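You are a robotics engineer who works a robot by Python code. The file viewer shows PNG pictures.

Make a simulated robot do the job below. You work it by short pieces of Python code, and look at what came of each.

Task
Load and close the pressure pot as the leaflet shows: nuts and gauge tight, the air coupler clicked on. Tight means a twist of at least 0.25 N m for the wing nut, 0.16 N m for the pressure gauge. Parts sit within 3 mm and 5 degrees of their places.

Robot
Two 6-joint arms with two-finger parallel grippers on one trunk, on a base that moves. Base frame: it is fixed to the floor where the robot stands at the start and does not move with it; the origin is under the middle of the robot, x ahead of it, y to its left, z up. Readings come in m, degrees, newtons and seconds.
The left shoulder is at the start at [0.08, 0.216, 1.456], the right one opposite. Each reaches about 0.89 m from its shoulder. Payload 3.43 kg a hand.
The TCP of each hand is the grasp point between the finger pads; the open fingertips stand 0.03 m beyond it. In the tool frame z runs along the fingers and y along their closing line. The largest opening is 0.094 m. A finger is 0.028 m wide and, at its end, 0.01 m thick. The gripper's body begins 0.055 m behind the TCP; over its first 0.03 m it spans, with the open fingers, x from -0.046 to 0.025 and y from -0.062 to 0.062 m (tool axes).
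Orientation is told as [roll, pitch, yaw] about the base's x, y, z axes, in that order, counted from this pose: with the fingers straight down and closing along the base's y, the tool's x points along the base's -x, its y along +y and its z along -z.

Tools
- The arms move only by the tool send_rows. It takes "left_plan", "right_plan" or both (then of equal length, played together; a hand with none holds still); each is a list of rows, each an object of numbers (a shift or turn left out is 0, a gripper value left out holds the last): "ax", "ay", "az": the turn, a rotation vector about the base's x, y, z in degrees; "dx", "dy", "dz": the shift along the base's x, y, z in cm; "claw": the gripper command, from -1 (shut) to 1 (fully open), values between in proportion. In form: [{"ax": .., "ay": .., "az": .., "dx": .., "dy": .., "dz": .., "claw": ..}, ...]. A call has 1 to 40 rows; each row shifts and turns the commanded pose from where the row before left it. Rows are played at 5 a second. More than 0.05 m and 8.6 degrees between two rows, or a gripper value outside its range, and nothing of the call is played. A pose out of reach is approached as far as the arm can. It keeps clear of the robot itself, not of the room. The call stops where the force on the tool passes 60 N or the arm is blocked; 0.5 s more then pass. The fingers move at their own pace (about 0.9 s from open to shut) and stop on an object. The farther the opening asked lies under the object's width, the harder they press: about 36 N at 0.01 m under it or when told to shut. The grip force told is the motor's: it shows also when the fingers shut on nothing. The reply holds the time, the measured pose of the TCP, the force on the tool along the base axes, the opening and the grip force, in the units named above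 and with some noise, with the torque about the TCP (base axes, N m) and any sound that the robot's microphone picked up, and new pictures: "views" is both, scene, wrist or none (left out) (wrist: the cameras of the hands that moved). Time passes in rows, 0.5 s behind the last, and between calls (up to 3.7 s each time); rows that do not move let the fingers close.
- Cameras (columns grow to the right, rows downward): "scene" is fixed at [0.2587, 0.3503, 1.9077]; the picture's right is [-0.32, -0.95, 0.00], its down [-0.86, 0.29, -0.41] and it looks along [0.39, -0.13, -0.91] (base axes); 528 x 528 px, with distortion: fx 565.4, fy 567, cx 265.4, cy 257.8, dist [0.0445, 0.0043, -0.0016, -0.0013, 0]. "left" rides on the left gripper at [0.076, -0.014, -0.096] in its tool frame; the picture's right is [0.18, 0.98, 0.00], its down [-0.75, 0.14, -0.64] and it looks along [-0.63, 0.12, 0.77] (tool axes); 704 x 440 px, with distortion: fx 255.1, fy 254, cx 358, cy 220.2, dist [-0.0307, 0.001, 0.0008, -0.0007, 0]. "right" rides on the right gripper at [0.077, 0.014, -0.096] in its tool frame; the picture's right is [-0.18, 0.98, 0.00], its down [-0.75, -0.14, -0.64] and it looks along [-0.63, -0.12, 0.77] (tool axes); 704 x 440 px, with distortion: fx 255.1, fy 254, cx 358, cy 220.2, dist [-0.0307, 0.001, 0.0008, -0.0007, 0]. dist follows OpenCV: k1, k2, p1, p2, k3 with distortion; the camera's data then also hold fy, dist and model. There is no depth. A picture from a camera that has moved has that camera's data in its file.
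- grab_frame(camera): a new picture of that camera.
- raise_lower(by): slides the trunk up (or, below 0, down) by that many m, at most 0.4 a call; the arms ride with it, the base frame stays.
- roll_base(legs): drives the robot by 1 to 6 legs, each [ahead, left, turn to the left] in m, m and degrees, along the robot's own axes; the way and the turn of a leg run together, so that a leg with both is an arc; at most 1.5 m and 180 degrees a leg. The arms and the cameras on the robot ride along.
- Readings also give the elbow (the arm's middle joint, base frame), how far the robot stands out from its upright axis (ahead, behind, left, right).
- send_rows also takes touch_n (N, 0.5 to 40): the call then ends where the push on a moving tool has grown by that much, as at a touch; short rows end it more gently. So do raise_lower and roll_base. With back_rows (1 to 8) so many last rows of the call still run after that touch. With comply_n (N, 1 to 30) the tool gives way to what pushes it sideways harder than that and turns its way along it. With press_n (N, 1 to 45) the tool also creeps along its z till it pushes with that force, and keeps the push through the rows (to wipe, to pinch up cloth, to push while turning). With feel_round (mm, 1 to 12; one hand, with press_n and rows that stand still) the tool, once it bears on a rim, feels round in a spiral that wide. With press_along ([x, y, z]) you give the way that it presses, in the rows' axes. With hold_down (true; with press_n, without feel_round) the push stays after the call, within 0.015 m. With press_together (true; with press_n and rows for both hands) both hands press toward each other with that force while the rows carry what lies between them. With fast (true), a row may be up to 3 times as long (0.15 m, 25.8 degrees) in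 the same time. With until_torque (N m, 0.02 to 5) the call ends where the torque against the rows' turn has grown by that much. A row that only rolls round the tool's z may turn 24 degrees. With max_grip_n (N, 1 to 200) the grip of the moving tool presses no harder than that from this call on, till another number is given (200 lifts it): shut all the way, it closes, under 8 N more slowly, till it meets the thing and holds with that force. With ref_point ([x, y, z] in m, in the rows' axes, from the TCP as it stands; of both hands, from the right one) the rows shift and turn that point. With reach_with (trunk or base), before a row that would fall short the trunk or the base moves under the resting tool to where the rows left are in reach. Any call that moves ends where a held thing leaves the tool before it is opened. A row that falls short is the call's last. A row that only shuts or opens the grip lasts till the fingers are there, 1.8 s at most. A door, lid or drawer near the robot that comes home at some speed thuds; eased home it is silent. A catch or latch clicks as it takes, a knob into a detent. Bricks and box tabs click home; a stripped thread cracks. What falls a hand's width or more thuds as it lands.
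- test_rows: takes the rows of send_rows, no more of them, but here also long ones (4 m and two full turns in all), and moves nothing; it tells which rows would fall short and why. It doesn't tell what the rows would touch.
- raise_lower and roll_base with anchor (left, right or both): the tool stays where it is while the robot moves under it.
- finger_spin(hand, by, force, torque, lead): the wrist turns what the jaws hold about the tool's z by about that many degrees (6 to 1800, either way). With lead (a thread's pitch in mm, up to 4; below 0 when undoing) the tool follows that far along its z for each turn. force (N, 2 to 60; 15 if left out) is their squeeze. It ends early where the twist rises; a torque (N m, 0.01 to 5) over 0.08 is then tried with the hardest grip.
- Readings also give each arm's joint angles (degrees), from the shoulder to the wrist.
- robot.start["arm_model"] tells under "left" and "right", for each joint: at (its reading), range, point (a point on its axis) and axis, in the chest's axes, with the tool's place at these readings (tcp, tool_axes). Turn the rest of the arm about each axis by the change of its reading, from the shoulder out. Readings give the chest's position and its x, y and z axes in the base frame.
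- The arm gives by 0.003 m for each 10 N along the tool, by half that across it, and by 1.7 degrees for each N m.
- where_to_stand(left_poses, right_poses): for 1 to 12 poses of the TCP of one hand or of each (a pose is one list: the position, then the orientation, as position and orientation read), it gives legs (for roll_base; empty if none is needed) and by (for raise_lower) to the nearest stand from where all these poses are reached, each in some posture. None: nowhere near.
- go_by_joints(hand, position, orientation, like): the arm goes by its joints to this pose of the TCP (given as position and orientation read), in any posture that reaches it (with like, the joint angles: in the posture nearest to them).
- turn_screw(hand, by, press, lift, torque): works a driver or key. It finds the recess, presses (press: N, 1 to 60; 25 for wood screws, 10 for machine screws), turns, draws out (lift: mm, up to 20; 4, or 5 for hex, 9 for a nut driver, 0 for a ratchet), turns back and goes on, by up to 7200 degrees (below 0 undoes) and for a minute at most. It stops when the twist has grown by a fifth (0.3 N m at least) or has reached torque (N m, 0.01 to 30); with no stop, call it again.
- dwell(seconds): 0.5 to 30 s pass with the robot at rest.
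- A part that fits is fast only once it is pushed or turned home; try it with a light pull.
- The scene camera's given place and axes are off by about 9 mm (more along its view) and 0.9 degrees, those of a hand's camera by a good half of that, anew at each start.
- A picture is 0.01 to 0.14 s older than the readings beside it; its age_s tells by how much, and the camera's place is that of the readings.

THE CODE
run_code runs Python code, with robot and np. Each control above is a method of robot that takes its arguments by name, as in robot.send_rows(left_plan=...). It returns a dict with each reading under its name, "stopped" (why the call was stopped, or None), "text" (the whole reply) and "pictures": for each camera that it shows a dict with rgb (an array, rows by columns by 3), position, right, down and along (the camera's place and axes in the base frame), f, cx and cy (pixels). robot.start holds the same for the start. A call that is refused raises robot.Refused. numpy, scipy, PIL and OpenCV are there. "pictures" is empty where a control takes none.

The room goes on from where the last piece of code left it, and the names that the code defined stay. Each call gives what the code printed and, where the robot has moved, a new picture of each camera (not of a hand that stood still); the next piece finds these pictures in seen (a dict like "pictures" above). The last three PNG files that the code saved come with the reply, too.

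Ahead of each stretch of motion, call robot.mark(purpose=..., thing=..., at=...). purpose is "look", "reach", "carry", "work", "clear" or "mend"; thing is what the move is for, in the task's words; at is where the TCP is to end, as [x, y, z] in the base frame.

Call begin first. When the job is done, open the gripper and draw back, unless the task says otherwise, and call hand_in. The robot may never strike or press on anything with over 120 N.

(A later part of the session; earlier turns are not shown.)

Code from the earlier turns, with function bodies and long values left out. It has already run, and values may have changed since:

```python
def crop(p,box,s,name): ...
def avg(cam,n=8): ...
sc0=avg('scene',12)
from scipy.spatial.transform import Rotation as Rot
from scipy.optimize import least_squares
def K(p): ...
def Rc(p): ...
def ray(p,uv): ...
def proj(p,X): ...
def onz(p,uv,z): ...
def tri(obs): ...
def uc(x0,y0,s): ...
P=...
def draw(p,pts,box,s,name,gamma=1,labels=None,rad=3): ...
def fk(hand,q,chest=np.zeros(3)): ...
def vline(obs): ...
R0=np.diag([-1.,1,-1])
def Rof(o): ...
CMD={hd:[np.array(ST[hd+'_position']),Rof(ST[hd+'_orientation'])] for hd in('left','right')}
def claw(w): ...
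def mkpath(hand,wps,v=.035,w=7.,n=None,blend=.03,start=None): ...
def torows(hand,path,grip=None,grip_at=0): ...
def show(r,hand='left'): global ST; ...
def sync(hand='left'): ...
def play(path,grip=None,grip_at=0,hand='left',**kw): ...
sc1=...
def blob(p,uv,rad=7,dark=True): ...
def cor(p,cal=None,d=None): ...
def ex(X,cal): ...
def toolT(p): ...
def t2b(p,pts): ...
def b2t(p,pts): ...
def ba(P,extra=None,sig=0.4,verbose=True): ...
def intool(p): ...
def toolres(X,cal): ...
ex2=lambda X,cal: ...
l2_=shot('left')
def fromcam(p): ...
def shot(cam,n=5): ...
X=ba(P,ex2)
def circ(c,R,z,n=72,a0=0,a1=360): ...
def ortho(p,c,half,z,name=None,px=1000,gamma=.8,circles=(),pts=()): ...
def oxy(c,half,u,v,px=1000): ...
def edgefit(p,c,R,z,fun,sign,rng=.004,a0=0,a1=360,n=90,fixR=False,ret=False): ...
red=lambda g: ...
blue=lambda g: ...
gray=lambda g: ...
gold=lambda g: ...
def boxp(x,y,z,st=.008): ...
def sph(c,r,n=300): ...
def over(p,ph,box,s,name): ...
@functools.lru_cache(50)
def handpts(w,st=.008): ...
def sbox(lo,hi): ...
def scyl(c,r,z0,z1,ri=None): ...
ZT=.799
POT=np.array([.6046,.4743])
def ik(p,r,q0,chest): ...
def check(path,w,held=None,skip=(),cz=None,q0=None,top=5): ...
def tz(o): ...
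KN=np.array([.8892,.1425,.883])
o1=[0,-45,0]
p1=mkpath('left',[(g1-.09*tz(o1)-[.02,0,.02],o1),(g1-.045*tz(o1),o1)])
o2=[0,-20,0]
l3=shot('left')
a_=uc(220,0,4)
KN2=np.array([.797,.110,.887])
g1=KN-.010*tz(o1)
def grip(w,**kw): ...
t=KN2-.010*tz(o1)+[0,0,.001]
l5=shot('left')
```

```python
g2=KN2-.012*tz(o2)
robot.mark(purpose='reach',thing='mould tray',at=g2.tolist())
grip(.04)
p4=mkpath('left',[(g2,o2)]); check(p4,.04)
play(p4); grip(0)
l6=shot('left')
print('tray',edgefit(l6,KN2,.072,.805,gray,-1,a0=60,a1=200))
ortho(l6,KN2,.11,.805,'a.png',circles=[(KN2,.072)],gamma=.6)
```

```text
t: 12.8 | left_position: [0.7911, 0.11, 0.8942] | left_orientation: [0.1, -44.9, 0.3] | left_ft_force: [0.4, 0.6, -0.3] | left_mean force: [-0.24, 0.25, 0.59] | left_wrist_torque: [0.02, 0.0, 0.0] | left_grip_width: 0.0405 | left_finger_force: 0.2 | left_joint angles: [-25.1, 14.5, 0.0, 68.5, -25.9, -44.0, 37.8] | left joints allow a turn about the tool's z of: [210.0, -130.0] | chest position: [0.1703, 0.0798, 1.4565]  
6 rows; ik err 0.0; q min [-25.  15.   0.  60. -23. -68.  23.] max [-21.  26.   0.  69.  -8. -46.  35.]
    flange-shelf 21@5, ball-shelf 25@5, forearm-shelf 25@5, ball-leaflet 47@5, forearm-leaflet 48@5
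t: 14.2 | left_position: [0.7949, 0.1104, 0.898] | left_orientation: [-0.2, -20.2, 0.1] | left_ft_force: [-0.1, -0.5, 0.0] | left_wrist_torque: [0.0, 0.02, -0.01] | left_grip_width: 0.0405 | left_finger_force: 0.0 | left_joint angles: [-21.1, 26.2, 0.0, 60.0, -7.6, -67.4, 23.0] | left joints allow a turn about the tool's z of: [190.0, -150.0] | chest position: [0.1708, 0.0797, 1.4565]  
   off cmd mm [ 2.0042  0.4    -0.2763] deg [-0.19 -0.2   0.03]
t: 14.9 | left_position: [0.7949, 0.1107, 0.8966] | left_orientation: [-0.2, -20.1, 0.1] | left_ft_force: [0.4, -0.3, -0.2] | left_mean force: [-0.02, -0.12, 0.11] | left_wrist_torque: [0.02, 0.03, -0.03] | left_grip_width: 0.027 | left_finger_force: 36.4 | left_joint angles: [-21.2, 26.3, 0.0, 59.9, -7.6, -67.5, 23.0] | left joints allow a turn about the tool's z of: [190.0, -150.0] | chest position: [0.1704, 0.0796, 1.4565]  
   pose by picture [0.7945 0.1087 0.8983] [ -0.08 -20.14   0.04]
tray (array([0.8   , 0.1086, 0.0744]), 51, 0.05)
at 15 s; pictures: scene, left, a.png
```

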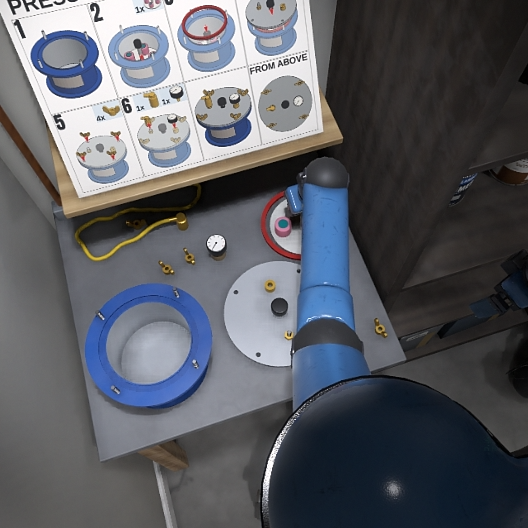

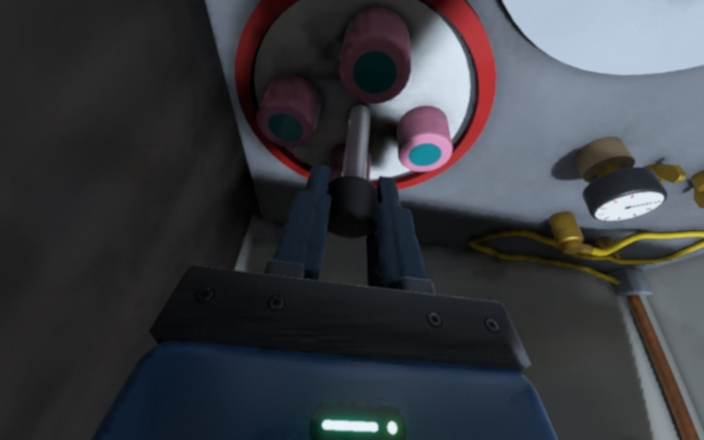

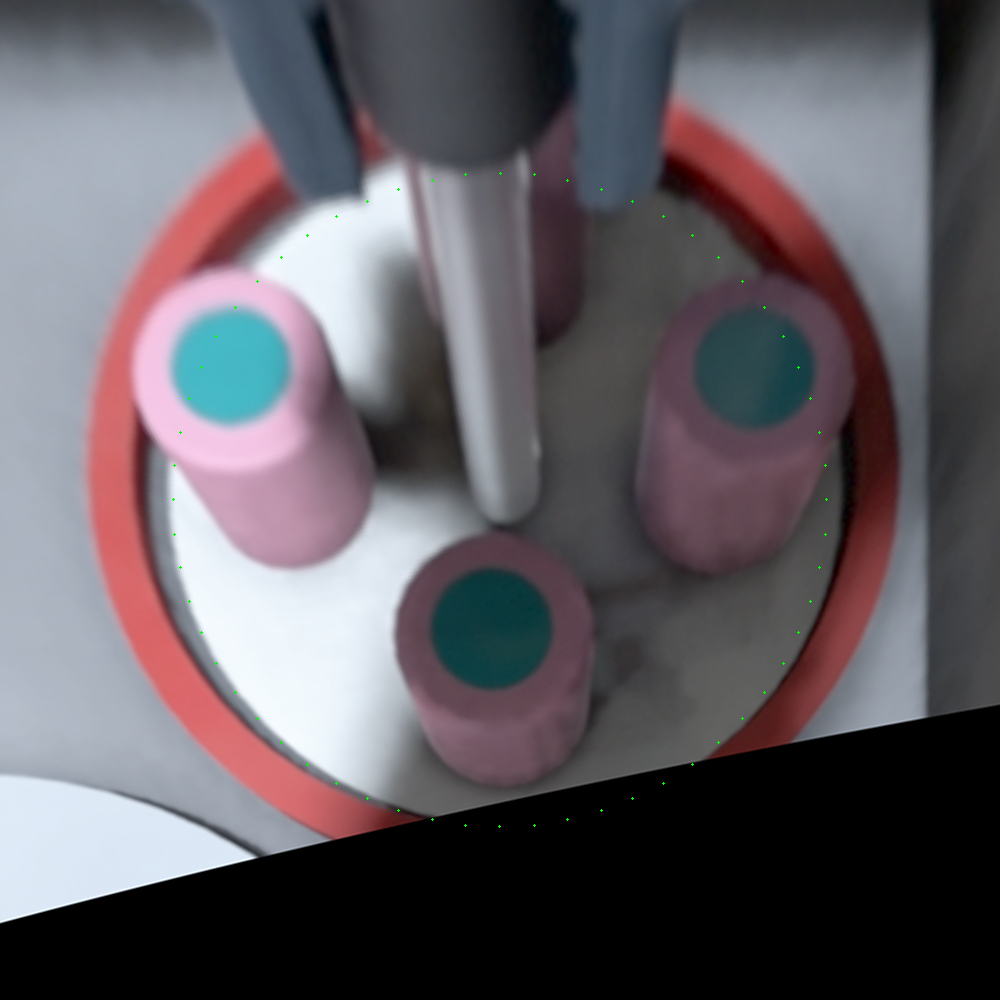

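```python
CMD['left'][0]=CMD['left'][0]+[.001,0,0]; g2=CMD['left'][0].copy()
off=np.array([.0052,-.0002]) # tray middle from the TCP
gp=np.r_[POT-off,g2[2]]
trayp=np.vstack([circ(g2[:2]+off,.073,z,60) for z in(ZT,.806)]+[circ(g2[:2]+off,.064,.835,30)]); trayp=(trayp-g2)@(Rof(o2).as_matrix()@R0)
p5=mkpath('left',[(g2+[.001,0,.035],o2),(g2+[-.07,.03,.10],o2),([.64,.26,gp[2]+.172],o2),(gp+[0,0,.172],o2)],v=.028,blend=.015); q=check(p5,.027,trayp,top=8,skip=[('held','table')])
robot.mark(purpose='carry',thing='mould tray',at=(gp+[0,0,.007]).tolist())
t=robot.test_rows(left_plan=torows('left',p5))['text']; print(t)
if 'short' not in t:
    play(p5); l7=shot('left'); sc7=shot('scene'); r7=shot('right')
    draw(l7,[X['stud'+k+e] for k in('NR','NL','FL','FR') for e in('top','base')],(200,0,520,240),4,'a.png',.7,rad=2)
```

```text
21 rows; ik err 0.0; q min [ -21.   -0.    0.   62.   -8. -110.  -27.] max [ 33.  26.   0. 129.  11. -70.  23.]
    flange-shelf 10@1, body-shelf 13@2, held-studFR 18@18, held-studNR 19@17, ball-shelf 23@0, forearm-shelf 24@0, held-lid 24@0, held-studNL 28@20
every row is in reach
t: 19.7 | left_position: [0.5994, 0.4749, 1.0691] | left_orientation: [-0.2, -20.1, 0.1] | left_ft_force: [0.2, 0.7, -3.5] | left_wrist_torque: [-0.02, 0.0, -0.04] | left_grip_width: 0.0268 | left_finger_force: 35.7 | left_joint angles: [33.0, 3.4, 0.0, 124.3, 11.6, -110.3, -27.3] | left joints allow a turn about the tool's z of: [140.0, -200.0] | chest position: [0.1706, 0.0799, 1.4558]  
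   off cmd mm [ 0.      0.4    -1.1763] deg [-0.19 -0.1   0.03]
   pose by picture [0.5982 0.4747 1.0689] [ -0.05 -20.15   0.06]
   pose by picture [ 0.4794 -0.136   0.9796] [  0.1  -12.13  20.05]
at 20 s; pictures: scene, left, a.png
```

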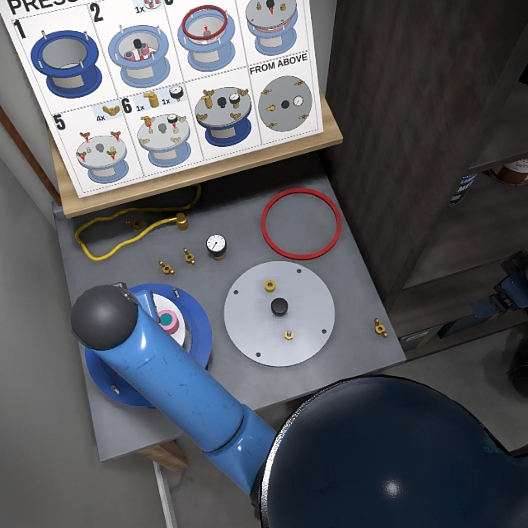

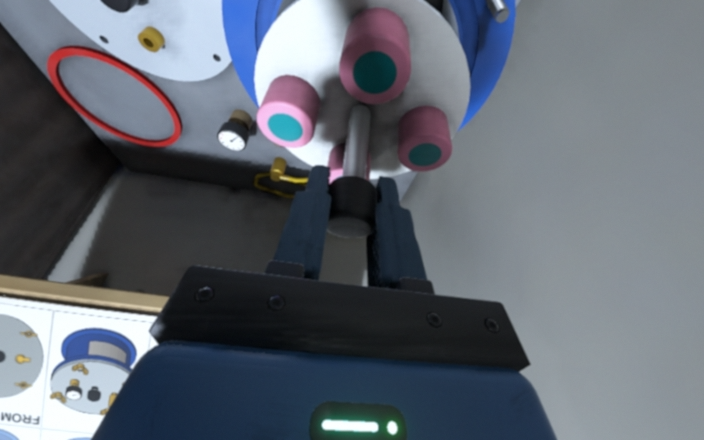

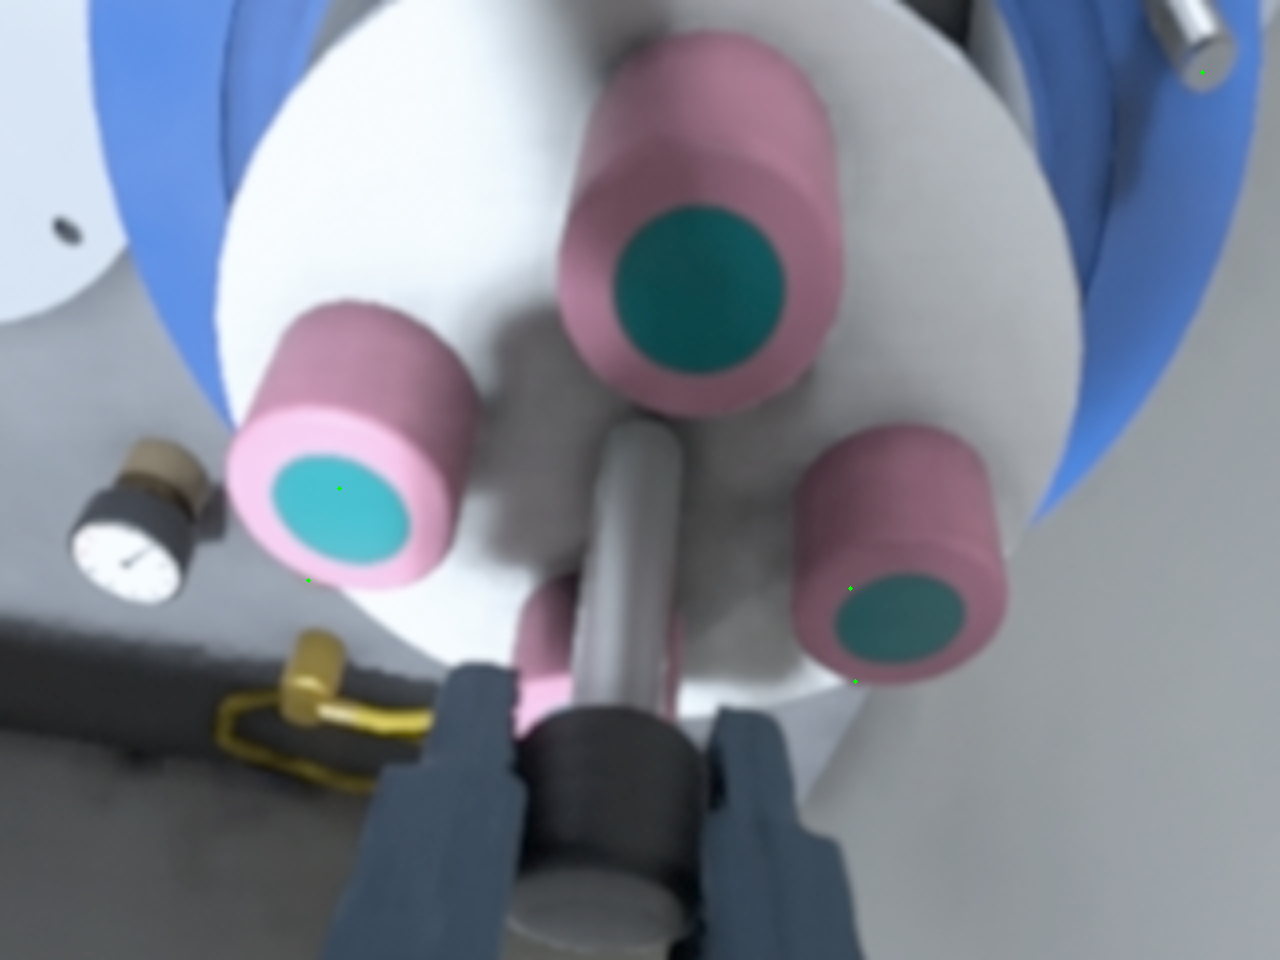

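```python
a_=uc(200,0,4)
P['studNLtop'].append((l7,a_(1207,61))); P['holeFL'].append((l7,blob(l7,(216.5,57.5),6))); P['holeFR'].append((l7,blob(l7,(104,39),7))); P['gauge'].append((l7,a_(127,563))); P['couptop'].append((l7,a_(303,704)))
X=ba(P,ex2); sc=cor(sc0)
def fitc(pts,R=None):
    s=least_squares(lambda x:np.r_[np.hypot(pts[:,0]-x[0],pts[:,1]-x[1])-x[2],(x[2]-(R or 0))*(1000 if R else 0)],[*pts[:,:2].mean(0),R or .08],loss='soft_l1',f_scale=.0002); return s.x,round(float(np.median(abs(s.fun))*1000),2)
uv=np.vstack([edgefit(l7,POT,.1127,.919,blue,-1,a0=a,a1=b,n=30,ret=True)[1] for a,b in((80,125),(235,275))])
for z in(.917,.919,.921): print('flange',z,fitc(np.array([onz(cor(l7),u,z) for u in uv])))
uv=np.vstack([edgefit(l7,POT,.074,.976,blue,1,a0=a,a1=b,n=30,ret=True)[1] for a,b in((90,120),(230,265))])
for z in(.976,.979,.982): print('tray',z,fitc(np.array([onz(cor(l7),u,z) for u in uv])))
for z in(1.005,1.008):
    m=np.array([onz(cor(l7),a_(*u),z) for u in((700,290),(341,510),(900,619))]); print(m,(m[1]+m[2])/2,np.linalg.norm(m[1]-m[2]))
```

```text
scene [-5.4033  5.5902 11.3129] [ 0.4643 -0.7374 -0.0237]
left [ 3.4171 -3.6999 -9.0266] [-0.3324  0.3414 -0.5649]
right [-5.6291 -0.9552  0.2141] [0.0722 0.1893 0.0487]
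  pic right [ 0.4594 -0.0406  1.0002] [ 0.1  0.  -0.1] [-0.01  0.01  0.01]
  pic left [0.4891 0.4088 0.9989] [-0.2 -0.1  1.3] [-0.05 -0.06  0.05]
  pic left [0.5303 0.129  0.9793] [ 0.1  0.7 -0.4] [-0.07  0.01  0.16]
  pic left [0.5982 0.4747 1.0689] [ 0.4 -0.1  0.4] [-0.01 -0.2  -0.05]
  pic left [0.699  0.2081 0.9803] [-0.2 -0.6 -0.3] [-0.07  0.14 -0.04]
  pic left [0.849  0.1433 0.922 ] [-0.1 -0.  -0.5] [ 0.    0.02 -0.02]
{'tip': array([0.0136, 0.0008, 0.0289]), 'scrA': array([ 0.0226,  0.0402, -0.0638]), 'scrB': array([ 0.0225,  0.0221, -0.0637])}
holeNR [0.5546 0.1507 0.8094] [(-0.0, -0.0), (-0.2, -0.1), (-0.1, 0.0)]
holeNL [0.5507 0.2897 0.8094] [(-0.1, -0.3), (0.0, -0.3), (0.1, 0.2), (-0.1, 0.0)]
holeFR [0.6936 0.1545 0.8094] [(-0.1, -0.0), (-0.2, -0.0), (0.2, 0.0), (0.0, -0.0)]
holeFL [0.6898 0.2936 0.8094] [(0.1, 0.1), (0.0, -0.1), (0.0, 0.2), (0.0, -0.2)]
knob [0.6214 0.2219 0.8454] [(0.1, 0.3), (-0.0, 0.2), (0.1, -0.0)]
nip [0.5667 0.2205 0.8348] [(0.2, 0.6), (-0.0, 0.3), (0.1, 0.0)]
port [0.6762 0.2238 0.8252] [(0.0, -0.1), (0.0, -0.1)]
nutR [0.5241 0.044  0.8118] [(-0.2, -0.3), (-0.0, -0.1), (-0.0, -0.0)]
cornerR [0.4536 0.0156 0.8   ] [(0.4, 0.2), (0.2, 0.1)]
cornerL [0.4549 0.6216 0.8001] [(-0.4, -0.2), (-0.1, -0.3)]
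gauge [0.7888 0.3038 0.8535] [(-0.0, -0.0), (0.0, 0.0), (-0.0, 0.3), (-0.0, -0.2), (0.1, -0.0)]
studNLbase [0.5346 0.5439 0.9189] [(-0.3, -0.5), (-0.0, 0.3)]
studNLtop [0.5347 0.5439 0.953 ] [(0.6, 0.2), (0.4, 0.1), (-0.0, 0.0)]
shelfLbot [0.7897 0.5331 1.0854] [(-0.0, 0.0), (-0.0, -0.1), (0.0, 0.1)]
shelfLtop [0.79   0.5333 1.1001] [(-0.2, 0.7), (-0.2, 0.1), (-0.2, 0.0)]
trayknobtop [0.8888 0.1428 0.8968] [(0.1, -0.1), (0.1, -0.0)]
moldN [0.8433 0.1433 0.8347] [(-0.0, -0.1), (-0.2, 0.1), (0.0, -0.0), (0.1, -0.0)]
moldL [0.888  0.1894 0.8359] [(-0.1, 0.2), (0.2, 0.1), (0.0, 0.1), (-0.1, -0.0)]
moldR [0.8889 0.0965 0.8351] [(0.0, 0.0), (-0.0, -0.2), (-0.1, 0.2), (0.1, -0.0)]
studFRtop [0.6735 0.4044 0.953 ] [(0.1, 0.2), (0.1, 0.1)]
studFRbase [0.6734 0.4044 0.9191] [(-0.5, -0.3), (0.1, -0.5)]
studFLtop [0.6738 0.5436 0.9531] [(0.4, 0.1), (-0.0, -0.2)]
studFLbase [0.6738 0.5435 0.919 ] [(-0.3, -0.2), (0.1, 0.0)]
studNRtop [0.5344 0.4048 0.953 ] [(0.3, 0.4), (-0.1, 0.1)]
studNRbase [0.5343 0.4048 0.919 ] [(-0.1, -0.5), (-0.2, -0.4)]
nutB [0.7955 0.3639 0.8116] [(0.0, -0.1), (0.0, -0.0)]
nutA [0.7858 0.4163 0.8108] [(0.1, -0.3), (0.1, -0.1)]
couptop [0.8776 0.3579 0.8412] [(-0.2, 0.4), (-0.0, -0.3), (-0.2, 0.8)]
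shelfRbot [0.7885 0.054  1.0864] [(0.1, 0.0), (0.0, 0.0)]
shelfRtop [0.7892 0.054  1.1002] [(-0.1, -0.0), (-0.0, -0.0)]
flange 0.917 (array([0.606 , 0.4748, 0.1135]), 0.05)
flange 0.919 (array([0.6049, 0.4746, 0.1125]), 0.05)
flange 0.921 (array([0.6037, 0.4745, 0.1114]), 0.05)
tray 0.976 (array([0.6035, 0.4748, 0.0738]), 0.09)
tray 0.979 (array([0.6013, 0.4745, 0.0724]), 0.09)
tray 0.982 (array([0.599 , 0.4743, 0.071 ]), 0.09)
[[0.556  0.475  1.005 ]
 [0.6033 0.4274 1.005 ]
 [0.6037 0.522  1.005 ]] [0.6035 0.4747 1.005 ] 0.09456362801274683
[[0.5543 0.4747 1.008 ]
 [0.6005 0.4282 1.008 ]
 [0.6009 0.5206 1.008 ]] [0.6007 0.4744 1.008 ] 0.0923635855896755
at 20 s; pictures: none, as the robot has not moved
```

```python
play(mkpath('left',[(gp+[.002,0,.124],o2)],v=.025)); l8=shot('left')
ortho(l8,POT,.125,.919,'a.png',circles=[(POT,.075),(POT,.089),(POT,.1127)])
```

```text
t: 21.1 | left_position: [0.6008, 0.4741, 1.022] | left_orientation: [-0.2, -20.1, 0.1] | left_ft_force: [-0.6, 0.1, -3.1] | left_wrist_torque: [0.0, 0.03, 0.0] | left_grip_width: 0.0268 | left_finger_force: 36.1 | left_joint angles: [32.7, 0.0, 0.0, 118.6, 11.0, -101.3, -28.8] | left joints allow a turn about the tool's z of: [140.0, -200.0] | chest position: [0.1705, 0.08, 1.4558]  
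   off cmd mm [-0.6    -0.4    -0.2763] deg [-0.19 -0.1   0.03]
   pose by picture [0.601  0.4727 1.0213] [ -0.11 -20.13  -0.03]
at 21 s; pictures: scene, left, a.png
```

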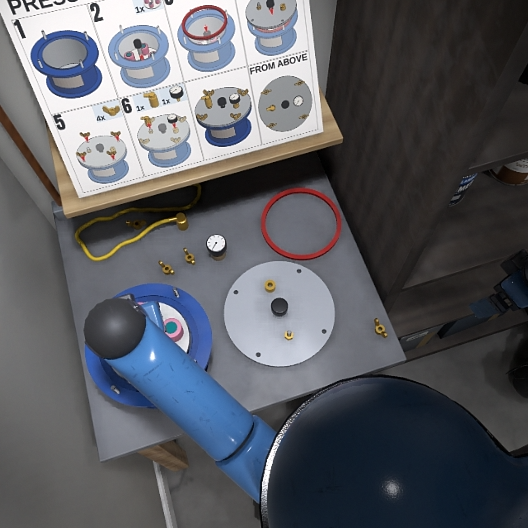

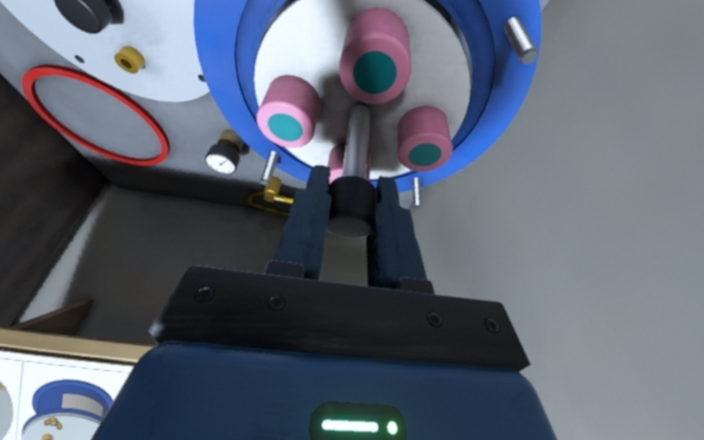

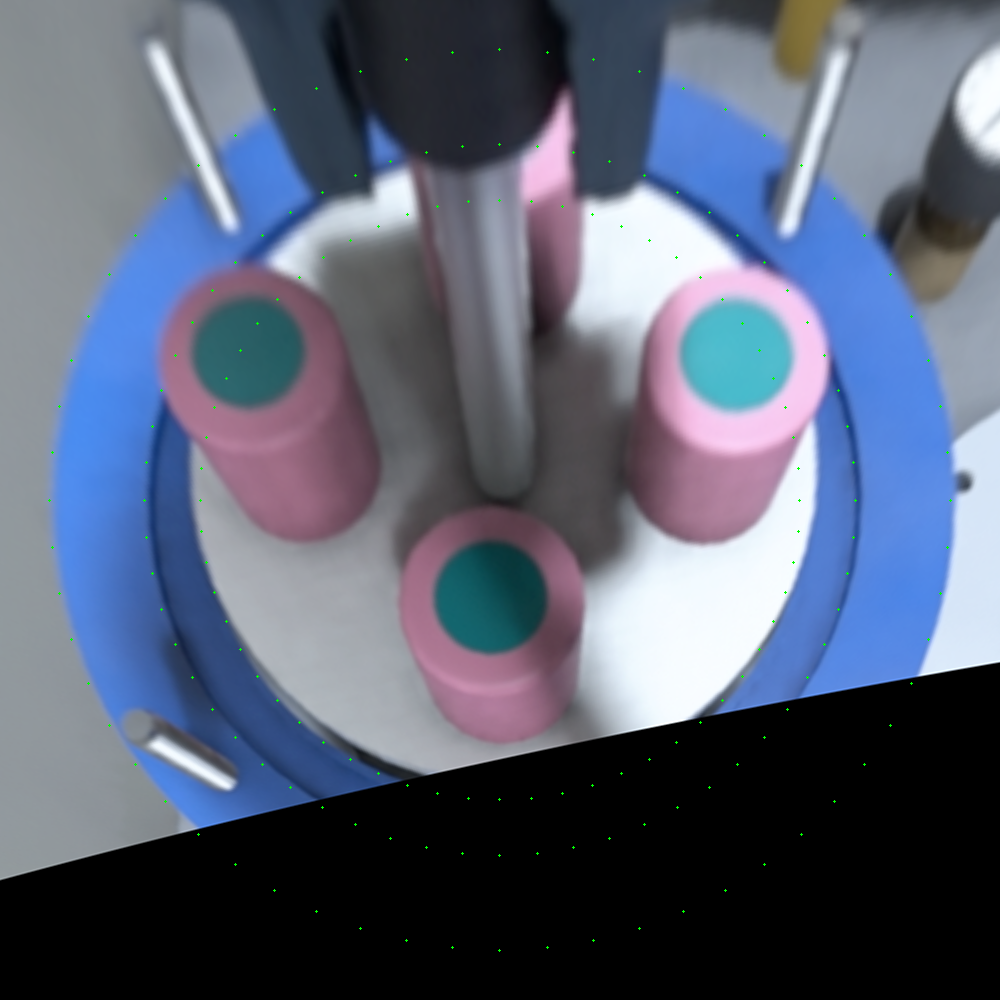

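```python
uv=np.vstack([edgefit(l8,POT,.1127,.919,blue,-1,a0=a,a1=b,n=30,ret=True)[1] for a,b in((45,115),(250,315))])
pc=fitc(np.array([onz(cor(l8),u,.919) for u in uv]));print(pc)
uv=np.vstack([edgefit(l8,POT,.073,.930,blue,1,a0=a,a1=b,n=30,ret=True)[1] for a,b in((90,120),(240,265),(320,330))])
for z in(.928,.930,.932): print('tray',z,fitc(np.array([onz(cor(l8),u,z) for u in uv])))
tc=fitc(np.array([onz(cor(l8),u,.930) for u in uv]))
d=pc[0][:2]-tc[0][:2]; print(d)
if np.linalg.norm(d)<.003:
    c=CMD['left'][0]+np.r_[d,0]; keep=c.copy()
    r=play(mkpath('left',[(c+[0,0,-.003],o2),(c+[0,0,-.022],o2)],v=.006,blend=0),touch_n=3)
    l9=shot('left'); ortho(l9,POT,.125,.915,'a.png',circles=[(POT,.075)])
```

```text
(array([0.6055, 0.4732, 0.1129]), 0.1)
tray 0.928 (array([0.6067, 0.4728, 0.0744]), 0.32)
tray 0.93 (array([0.6052, 0.4726, 0.0735]), 0.31)
tray 0.932 (array([0.6037, 0.4725, 0.0726]), 0.31)
[0.0003 0.0006]
t: 22.8 | left_position: [0.6017, 0.4745, 0.9996] | left_orientation: [-0.3, -20.1, 0.1] | left_ft_force: [-1.0, -0.4, -3.2] | left_wrist_torque: [0.02, -0.01, -0.01] | left_grip_width: 0.0268 | left_finger_force: 35.9 | left_joint angles: [32.9, -1.1, 0.0, 115.7, 11.0, -97.4, -29.7] | left joints allow a turn about the tool's z of: [140.0, -200.0] | chest position: [0.1705, 0.0801, 1.4558]  
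   pose by picture [0.6019 0.4751 0.9981] [ -0.23 -20.15   0.1 ]
at 23 s; pictures: scene, left, a.png
```

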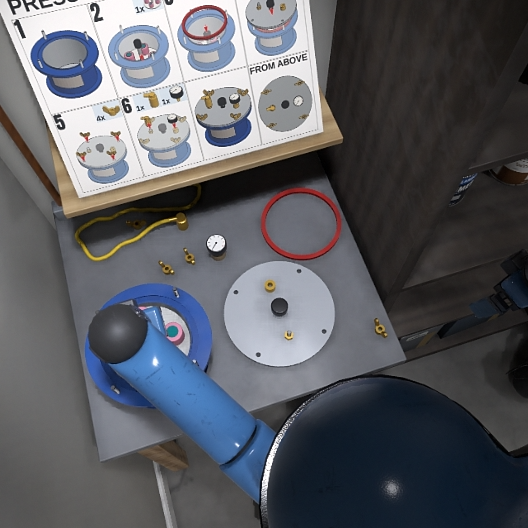

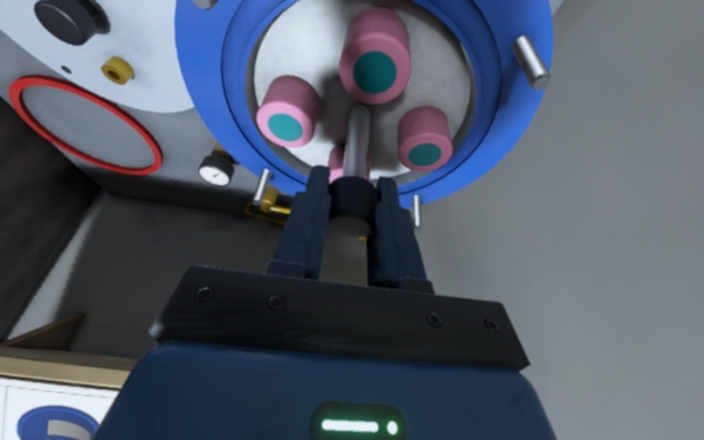

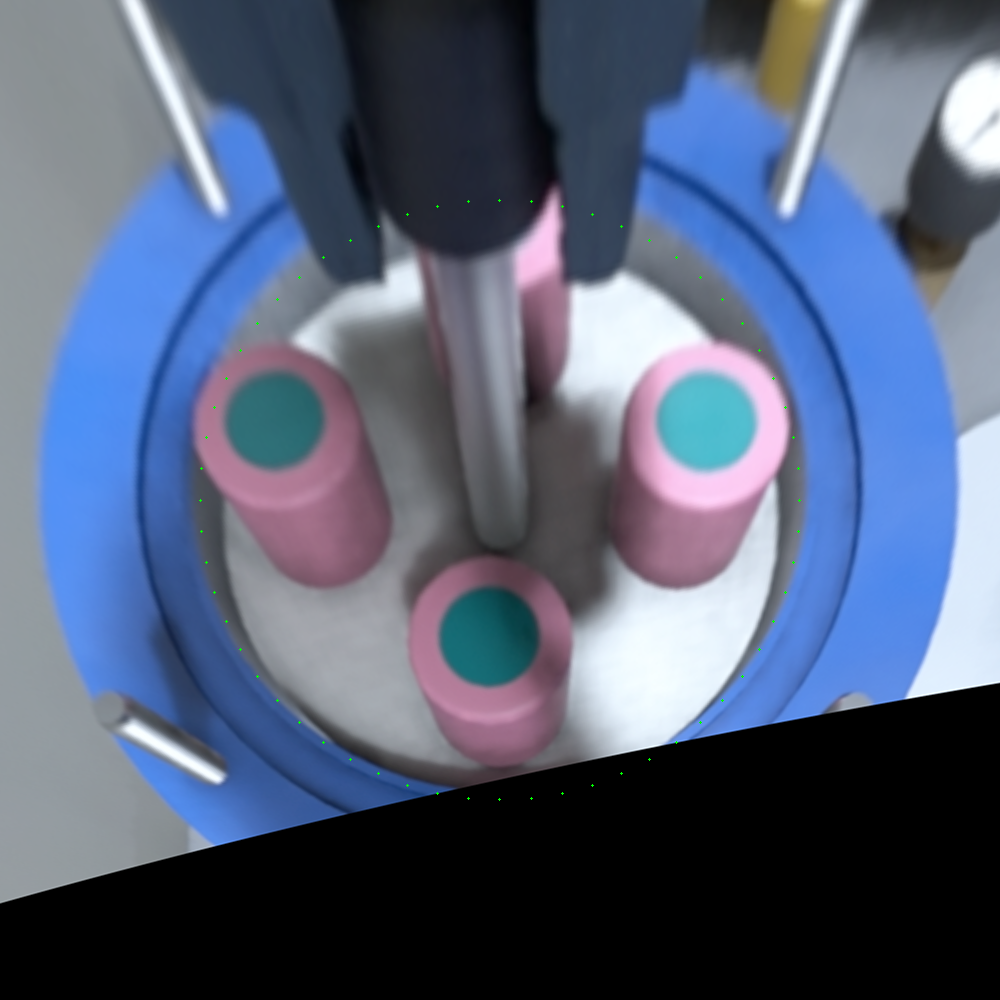

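```python
CMD['left']=[keep+[0,0,-.022],Rof(o2)]
print('floor',[ (z,edgefit(sc1,POT,.075,z,gray,-1,a0=-10,a1=110,rng=.005)) for z in(.805,.81)])
c=CMD['left'][0].copy()
play(mkpath('left',[([c[0],c[1],.918],o2)],v=.022))
r=play(mkpath('left',[([c[0],c[1],.897],o2)],v=.002),touch_n=2.5)
l10=shot('left'); ortho(l10,POT,.125,.813,'a.png',circles=[(POT,.075)],gamma=.6)
```

```text
floor [(0.805, (array([0.6063, 0.475 , 0.0747]), 83, 0.22)), (0.81, (array([0.6044, 0.4742, 0.0748]), 84, 0.23))]
t: 24.5 | left_position: [0.6023, 0.4763, 0.9163] | left_orientation: [-0.3, -20.1, 0.1] | left_ft_force: [0.0, 0.2, -2.4] | left_wrist_torque: [0.0, 0.01, -0.03] | left_grip_width: 0.0268 | left_finger_force: 36.1 | left_joint angles: [32.8, -3.4, 0.0, 103.1, 10.9, -82.8, -32.5] | left joints allow a turn about the tool's z of: [140.0, -200.0] | chest position: [0.1706, 0.0801, 1.4558]  
   off cmd mm [ 0.5715  1.2339 -1.7   ] deg [-0.28 -0.1  -0.  ]
t: 26.6 | left_position: [0.6031, 0.4742, 0.9063] | left_orientation: [-0.2, -20.2, 0.1] | left_ft_force: [0.7, -0.7, -2.3] | left_wrist_torque: [-0.07, 0.03, 0.0] | left_grip_width: 0.0268 | left_finger_force: 36.6 | left_joint angles: [32.8, -3.6, 0.0, 101.6, 11.0, -81.1, -32.8] | left joints allow a turn about the tool's z of: [140.0, -200.0] | chest position: [0.1707, 0.0802, 1.4558] | stopped in row 8 (left hand): the force on the tool changed by as much as was asked; the commanded pose now lies on the row's line, as far along as the tool got | STOPPED stopped in row 8 (left hand): the force on the tool changed by as much as was asked; the commanded pose now lies on the row's line, as far along as the tool got
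   pose by picture [0.6009 0.4743 0.9072] [ -0.12 -20.18   0.04]
at 27 s; pictures: scene, left, a.png
```

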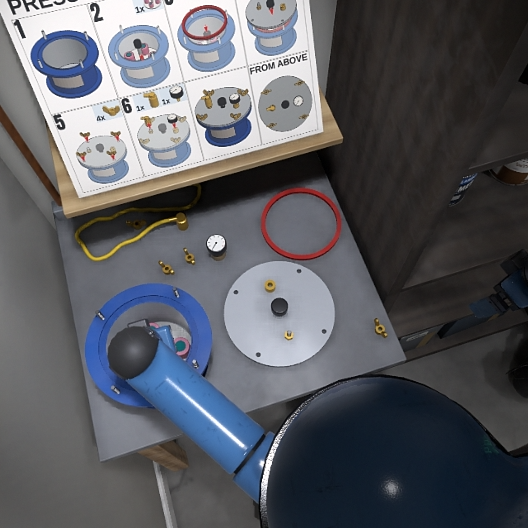

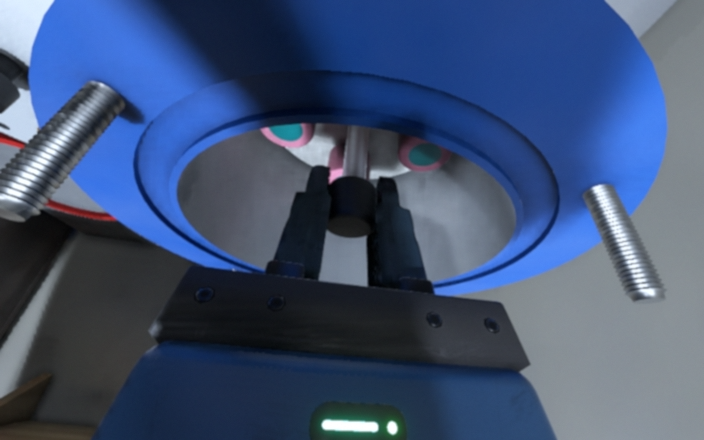

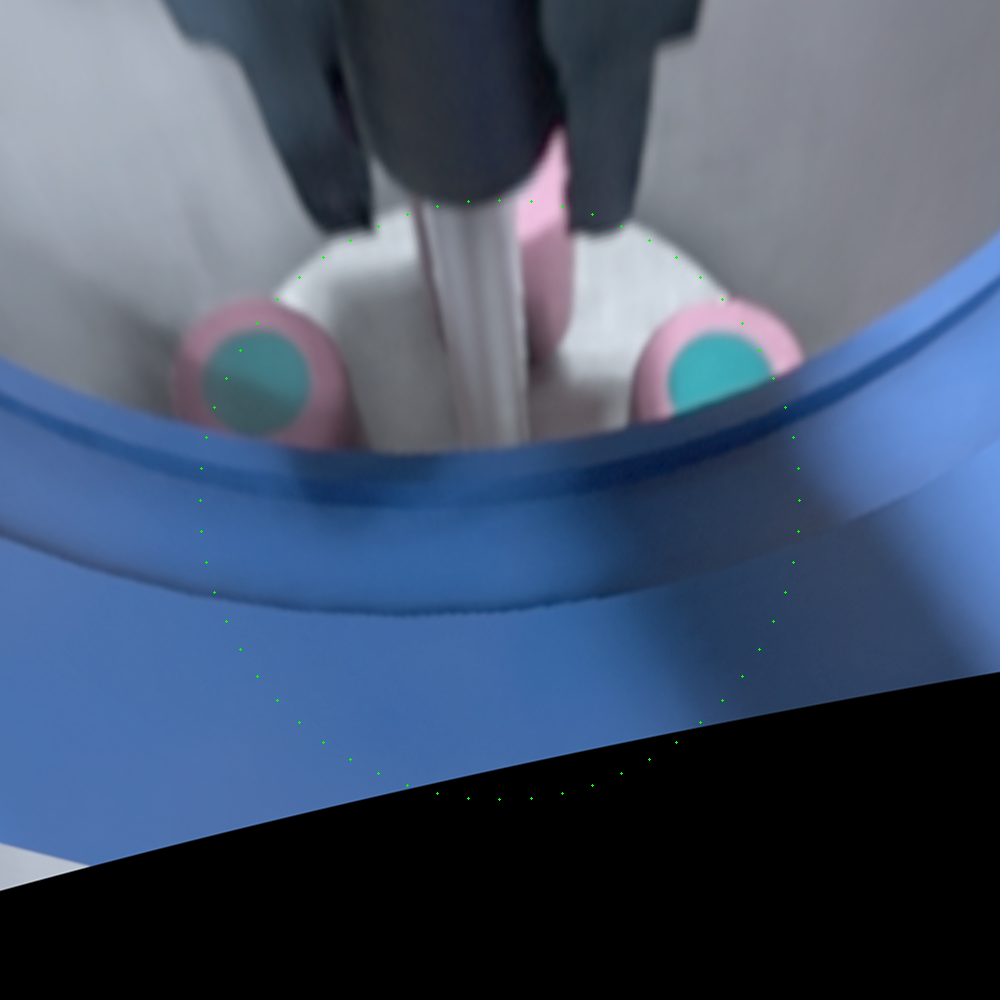

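```python
sc10=shot('scene',10)
ortho(l10,POT,.125,.919,'a.png',circles=[(POT,.075),(POT,.089),(POT,.1127)],px=1200)
for z in(.805,.807,.809):
    print(z,'l2 top outer',edgefit(l2_,(.887,.143),.0875,z,lambda g:g[...,0],-1,a0=140,a1=220,fixR=True,rng=.006),'inner',edgefit(l2_,(.887,.143),.077,z,lambda g:g[...,0]-g[...,1],1,a0=140,a1=220,fixR=True,rng=.006))
print('l2 bottom outer',edgefit(l2_,(.887,.143),.0875,.80,lambda g:g[...,1],1,a0=120,a1=220,fixR=True))
RG=np.array([.803,.111])
for p in(sc10,l8,l9,l6):
    print(edgefit(p,RG,.0875,.807,red,-1,a0=-60,a1=60) if p is not l6 else edgefit(p,RG,.0875,.807,red,-1,a0=-110,a1=110),edgefit(p,RG,.077,.807,red,1,a0=90,a1=250))
draw(l5,[],(480,90,704,260),6,'b.png',.6)
ortho(sc10,RG,.12,.807,'c.png',circles=[(RG,.077),(RG,.0875)])
```

```text
0.805 l2 top outer (array([0.8904, 0.1429, 0.0875]), 90, 0.11) inner (array([0.89 , 0.143, 0.077]), 90, 0.07)
0.807 l2 top outer (array([0.8879, 0.1434, 0.0875]), 90, 0.07) inner (array([0.8874, 0.1435, 0.077 ]), 90, 0.07)
0.809 l2 top outer (array([0.8855, 0.144 , 0.0875]), 90, 0.05) inner (array([0.8848, 0.144 , 0.077 ]), 90, 0.07)
l2 bottom outer (array([0.8879, 0.1434, 0.0875]), 90, 0.09)
(array([0.8028, 0.1112, 0.0874]), 90, 0.21) (array([0.8019, 0.1112, 0.0781]), 90, 0.16)
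(array([0.8058, 0.1089, 0.0853]), 90, 0.53) (array([0.8013, 0.1097, 0.0778]), 90, 0.13)
(array([0.806 , 0.1111, 0.0854]), 90, 0.42) (array([0.8024, 0.1118, 0.0779]), 90, 0.19)
(array([0.8034, 0.1113, 0.0885]), 66, 0.14) (array([0.8033, 0.1109, 0.0787]), 59, 0.05)
at 27 s; pictures: a.png, b.png, c.png
```

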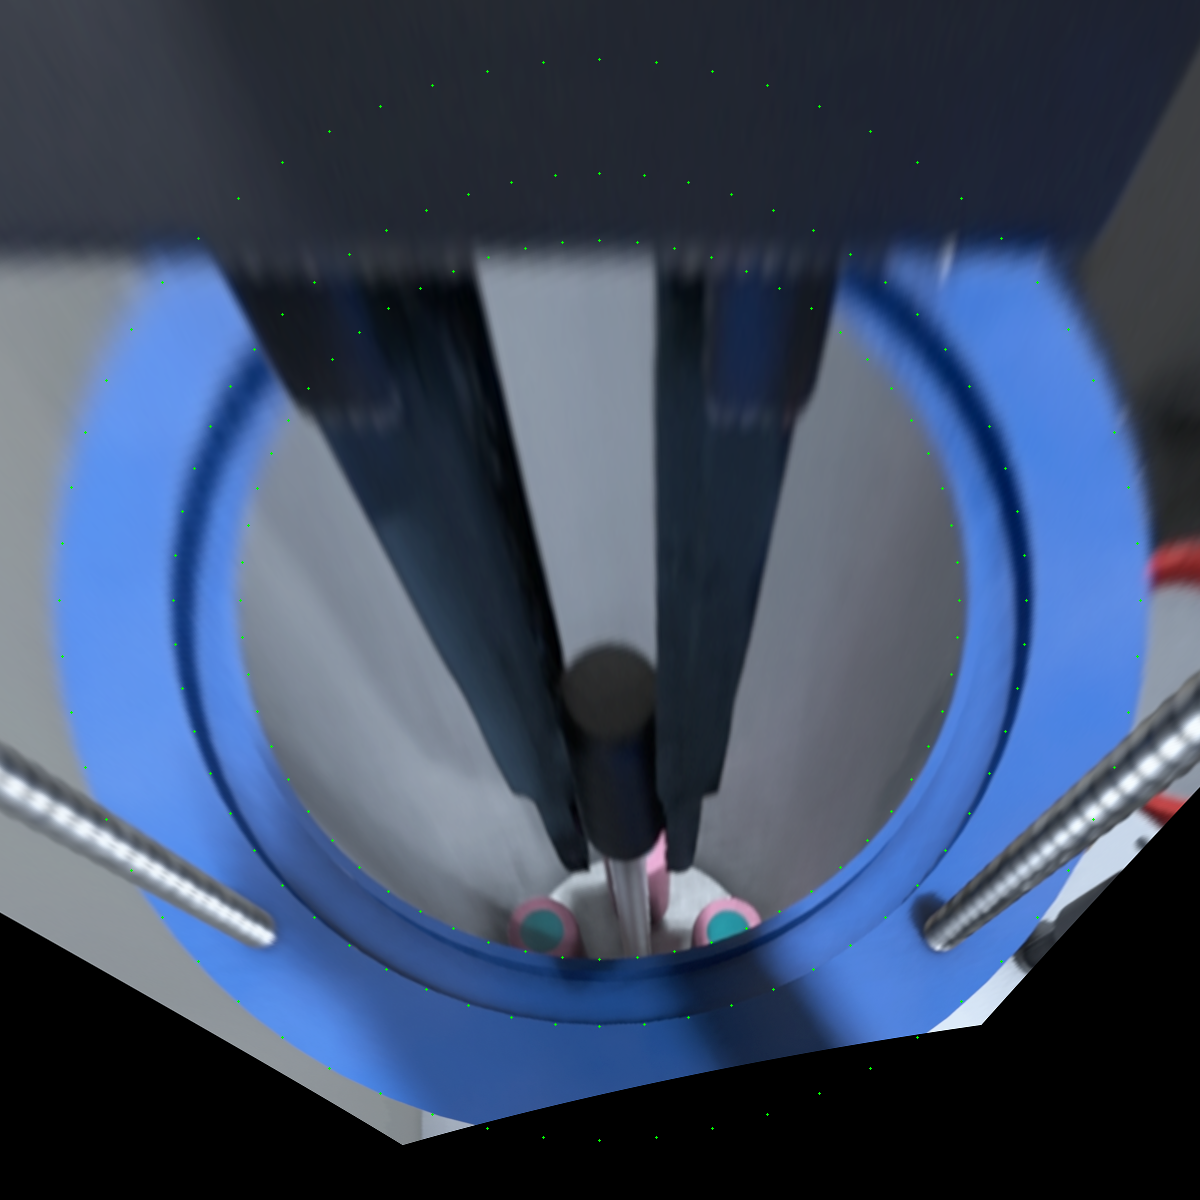

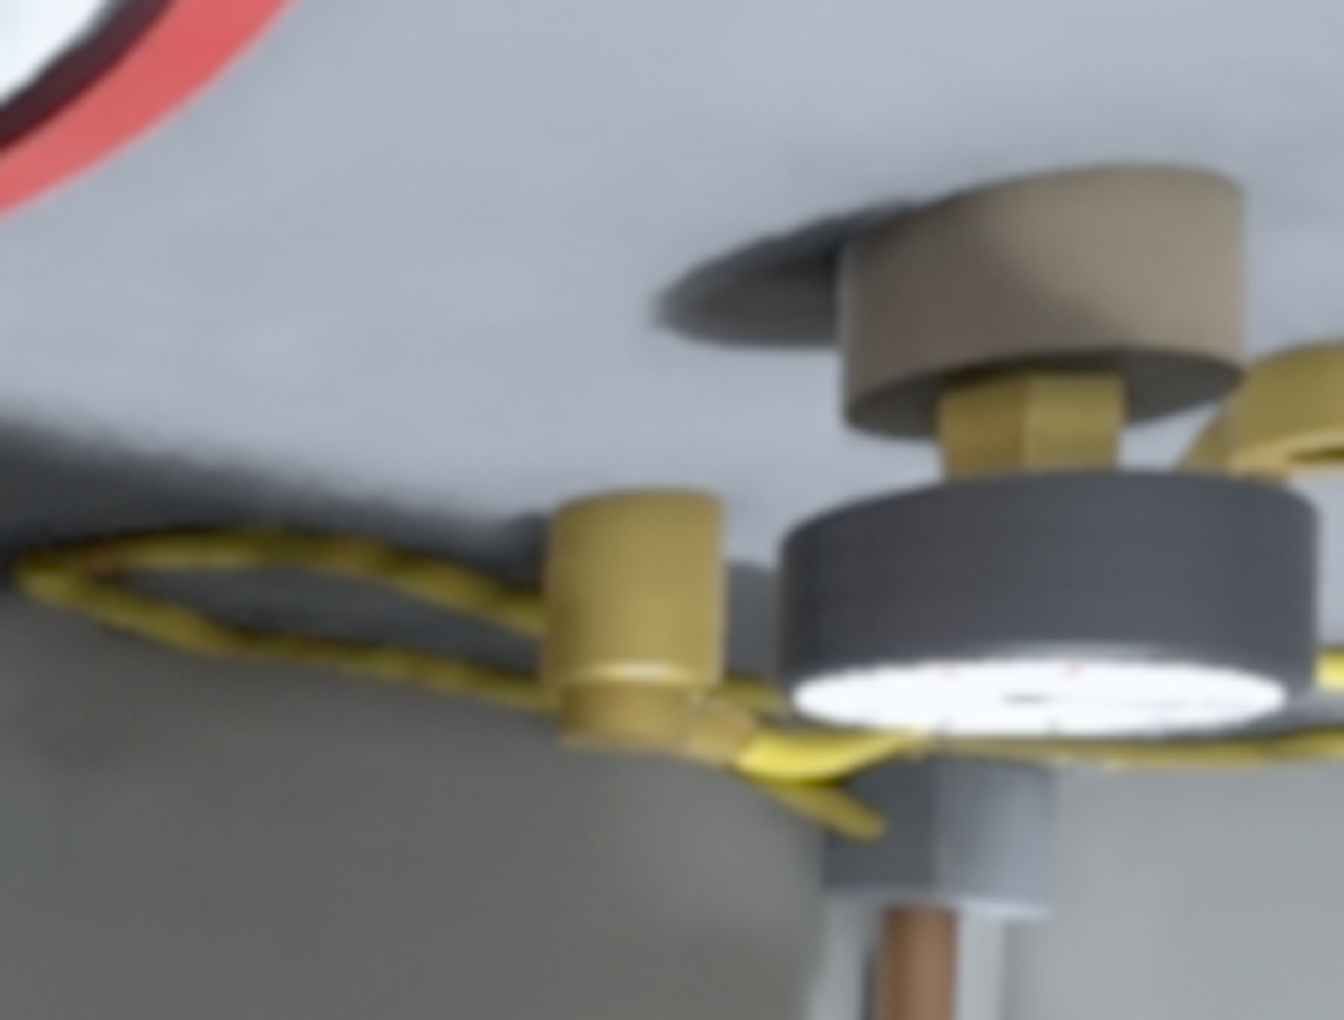

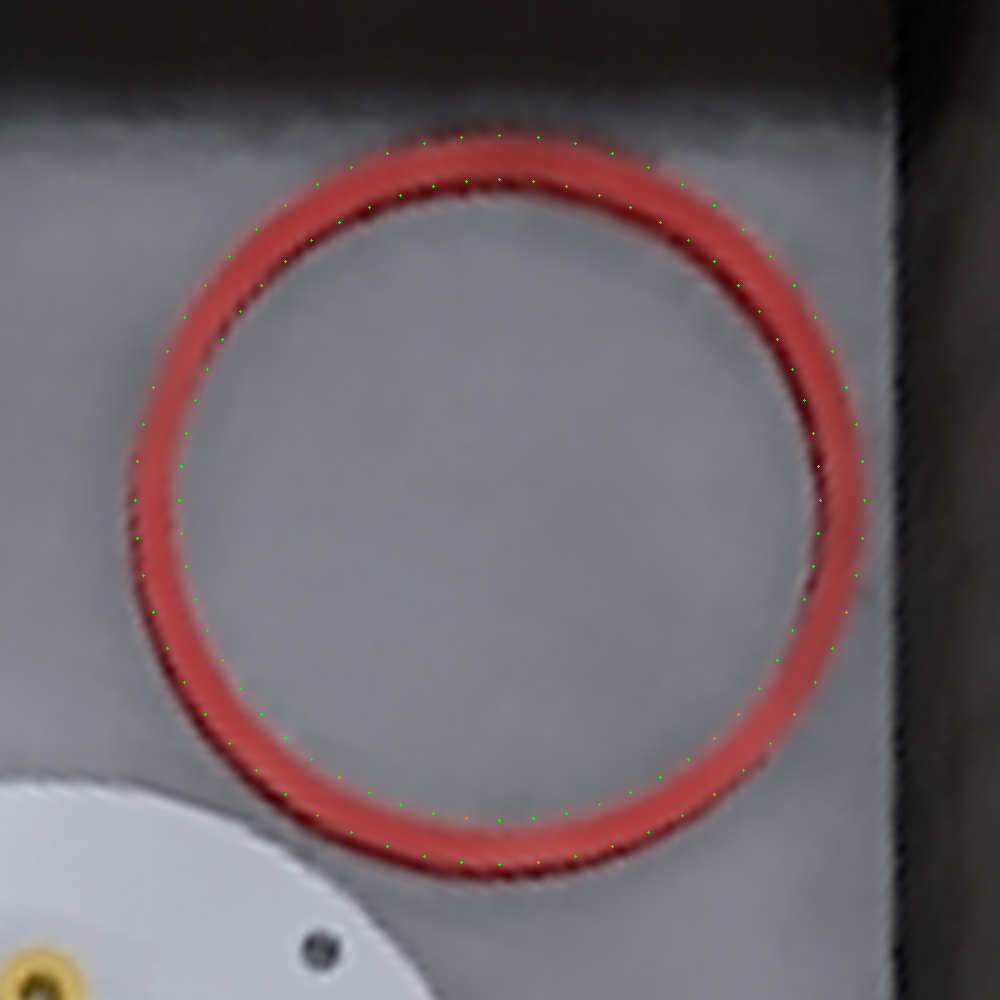

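```python
CMD['left']=[np.array([c[0],c[1],.9070]),Rof(o2)]
RG=np.array([.8025,.111]); o3=[0,0,-90]; g3=np.array([RG[0]-.0826,RG[1],.8315])
c=CMD['left'][0].copy()
pa=mkpath('left',[(c+[0,0,.11],[0,-15,-5]),([.66,.28,1.0],[0,-5,-45]),([.705,.125,.92],o3),(g3+[0,0,.03],o3)],v=.035,w=7.5,blend=.035)
check(pa,.045,top=8); print(robot.test_rows(left_plan=torows('left',pa))['text'])
check(mkpath('left',[(g3,o3)],start=pa[-1]),.03,top=8)
```

```text
19 rows; ik err 0.0; q min [ -21.   -3.    0.   55.    0. -111.  -69.] max [ 32.  27.   0. 116.  10. -82. -33.]
    finger-lid 23@18, finger-flange 26@0, finger-potbody 28@0, ball-shelf 30@18, forearm-shelf 31@18, rail-studNL 31@0, finger-studFR 31@6, rail-studNR 31@0
every row is in reach
2 rows; ik err 0.0; q min [-21.  28.   0.  45.   0. -78. -69.] max [-21.  29.   0.  51.   0. -74. -69.]
    finger-table 3@1, finger-lid 8@1, ball-shelf 35@0, forearm-shelf 36@0, body-cab 58@0, ball-leaflet 61@0, forearm-leaflet 62@0, ball-cab 65@0
at 27 s; pictures: scene
```

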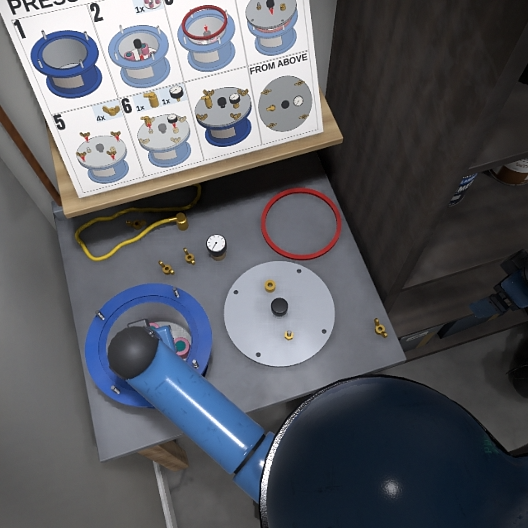

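```python
up=c+[0,-.01,.095]
robot.mark(purpose='clear',thing='mould tray',at=up.tolist())
pa=[tuple(CMD['left'])]+mkpath('left',[(c+[0,0,.05],o2),(up,[0,-14,-8])],v=.035)
play(pa,grip=.045); l11=shot('left')
pb=mkpath('left',[([.66,.28,.99],[0,-5,-45]),([.708,.122,.91],o3),(g3+[0,0,.022],o3)],v=.035,w=7.5,blend=.035); check(pb,.03)
robot.mark(purpose='reach',thing='gasket',at=g3.tolist())
play(pb,grip=.026); l12=shot('left'); sc12=shot('scene',10)
print(edgefit(l12,RG,.0875,.807,red,-1,a0=20,a1=90),edgefit(l12,RG,.078,.807,red,1,a0=70,a1=160))
ortho(l12,RG,.12,.807,'a.png',circles=[(RG,.078),(RG,.0875)])
ortho(sc12,POT,.12,.844,'b.png',pts=[POT+[.0465,0],POT+[-.0465,0],POT+[0,.0465],POT+[0,-.0465]])
```

```text
t: 28.7 | left_position: [0.6024, 0.4659, 1.0024] | left_orientation: [-0.2, -14.2, -7.8] | left_ft_force: [-0.1, -0.1, 0.2] | left_wrist_torque: [-0.01, -0.02, -0.01] | left_grip_width: 0.045 | left_finger_force: 0.0 | left_joint angles: [30.7, 2.0, 0.0, 114.0, 9.2, -104.9, -35.3] | left joints allow a turn about the tool's z of: [130.0, -200.0] | chest position: [0.1703, 0.0798, 1.4558]  
   off cmd mm [0.6715 0.8339 0.4   ] deg [-0.22 -0.17  0.15]
   pose by picture [0.6013 0.4658 1.0013] [ -0.17 -14.04  -7.82]
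15 rows; ik err 0.0; q min [ -21.    2.    0.   53.    0. -109.  -69.] max [ 28.  27.   0. 114.   8. -80. -36.]
    finger-lid 17@14, finger-table 25@14, finger-studFR 25@2, ball-shelf 31@13, forearm-shelf 32@13
t: 32.2 | left_position: [0.7204, 0.111, 0.8546] | left_orientation: [-0.1, 0.0, -89.6] | left_ft_force: [0.9, -0.2, -0.4] | left_wrist_torque: [0.01, -0.01, 0.01] | left_grip_width: 0.0259 | left_finger_force: 0.0 | left_joint angles: [-21.3, 27.0, 0.0, 53.1, -0.1, -80.2, -68.4] | left joints allow a turn about the tool's z of: [100.0, -240.0] | chest position: [0.1703, 0.0796, 1.4558]  
   off cmd mm [0.5 0.  1.1] deg [-0.   0.1  0.4]
   pose by picture [0.72   0.112  0.8545] [ -0.     0.13 -89.66]
(array([0.8026, 0.1108, 0.089 ]), 90, 0.05) (array([0.802 , 0.1119, 0.0782]), 80, 0.04)
at 32 s; pictures: scene, left, a.png, b.png
```

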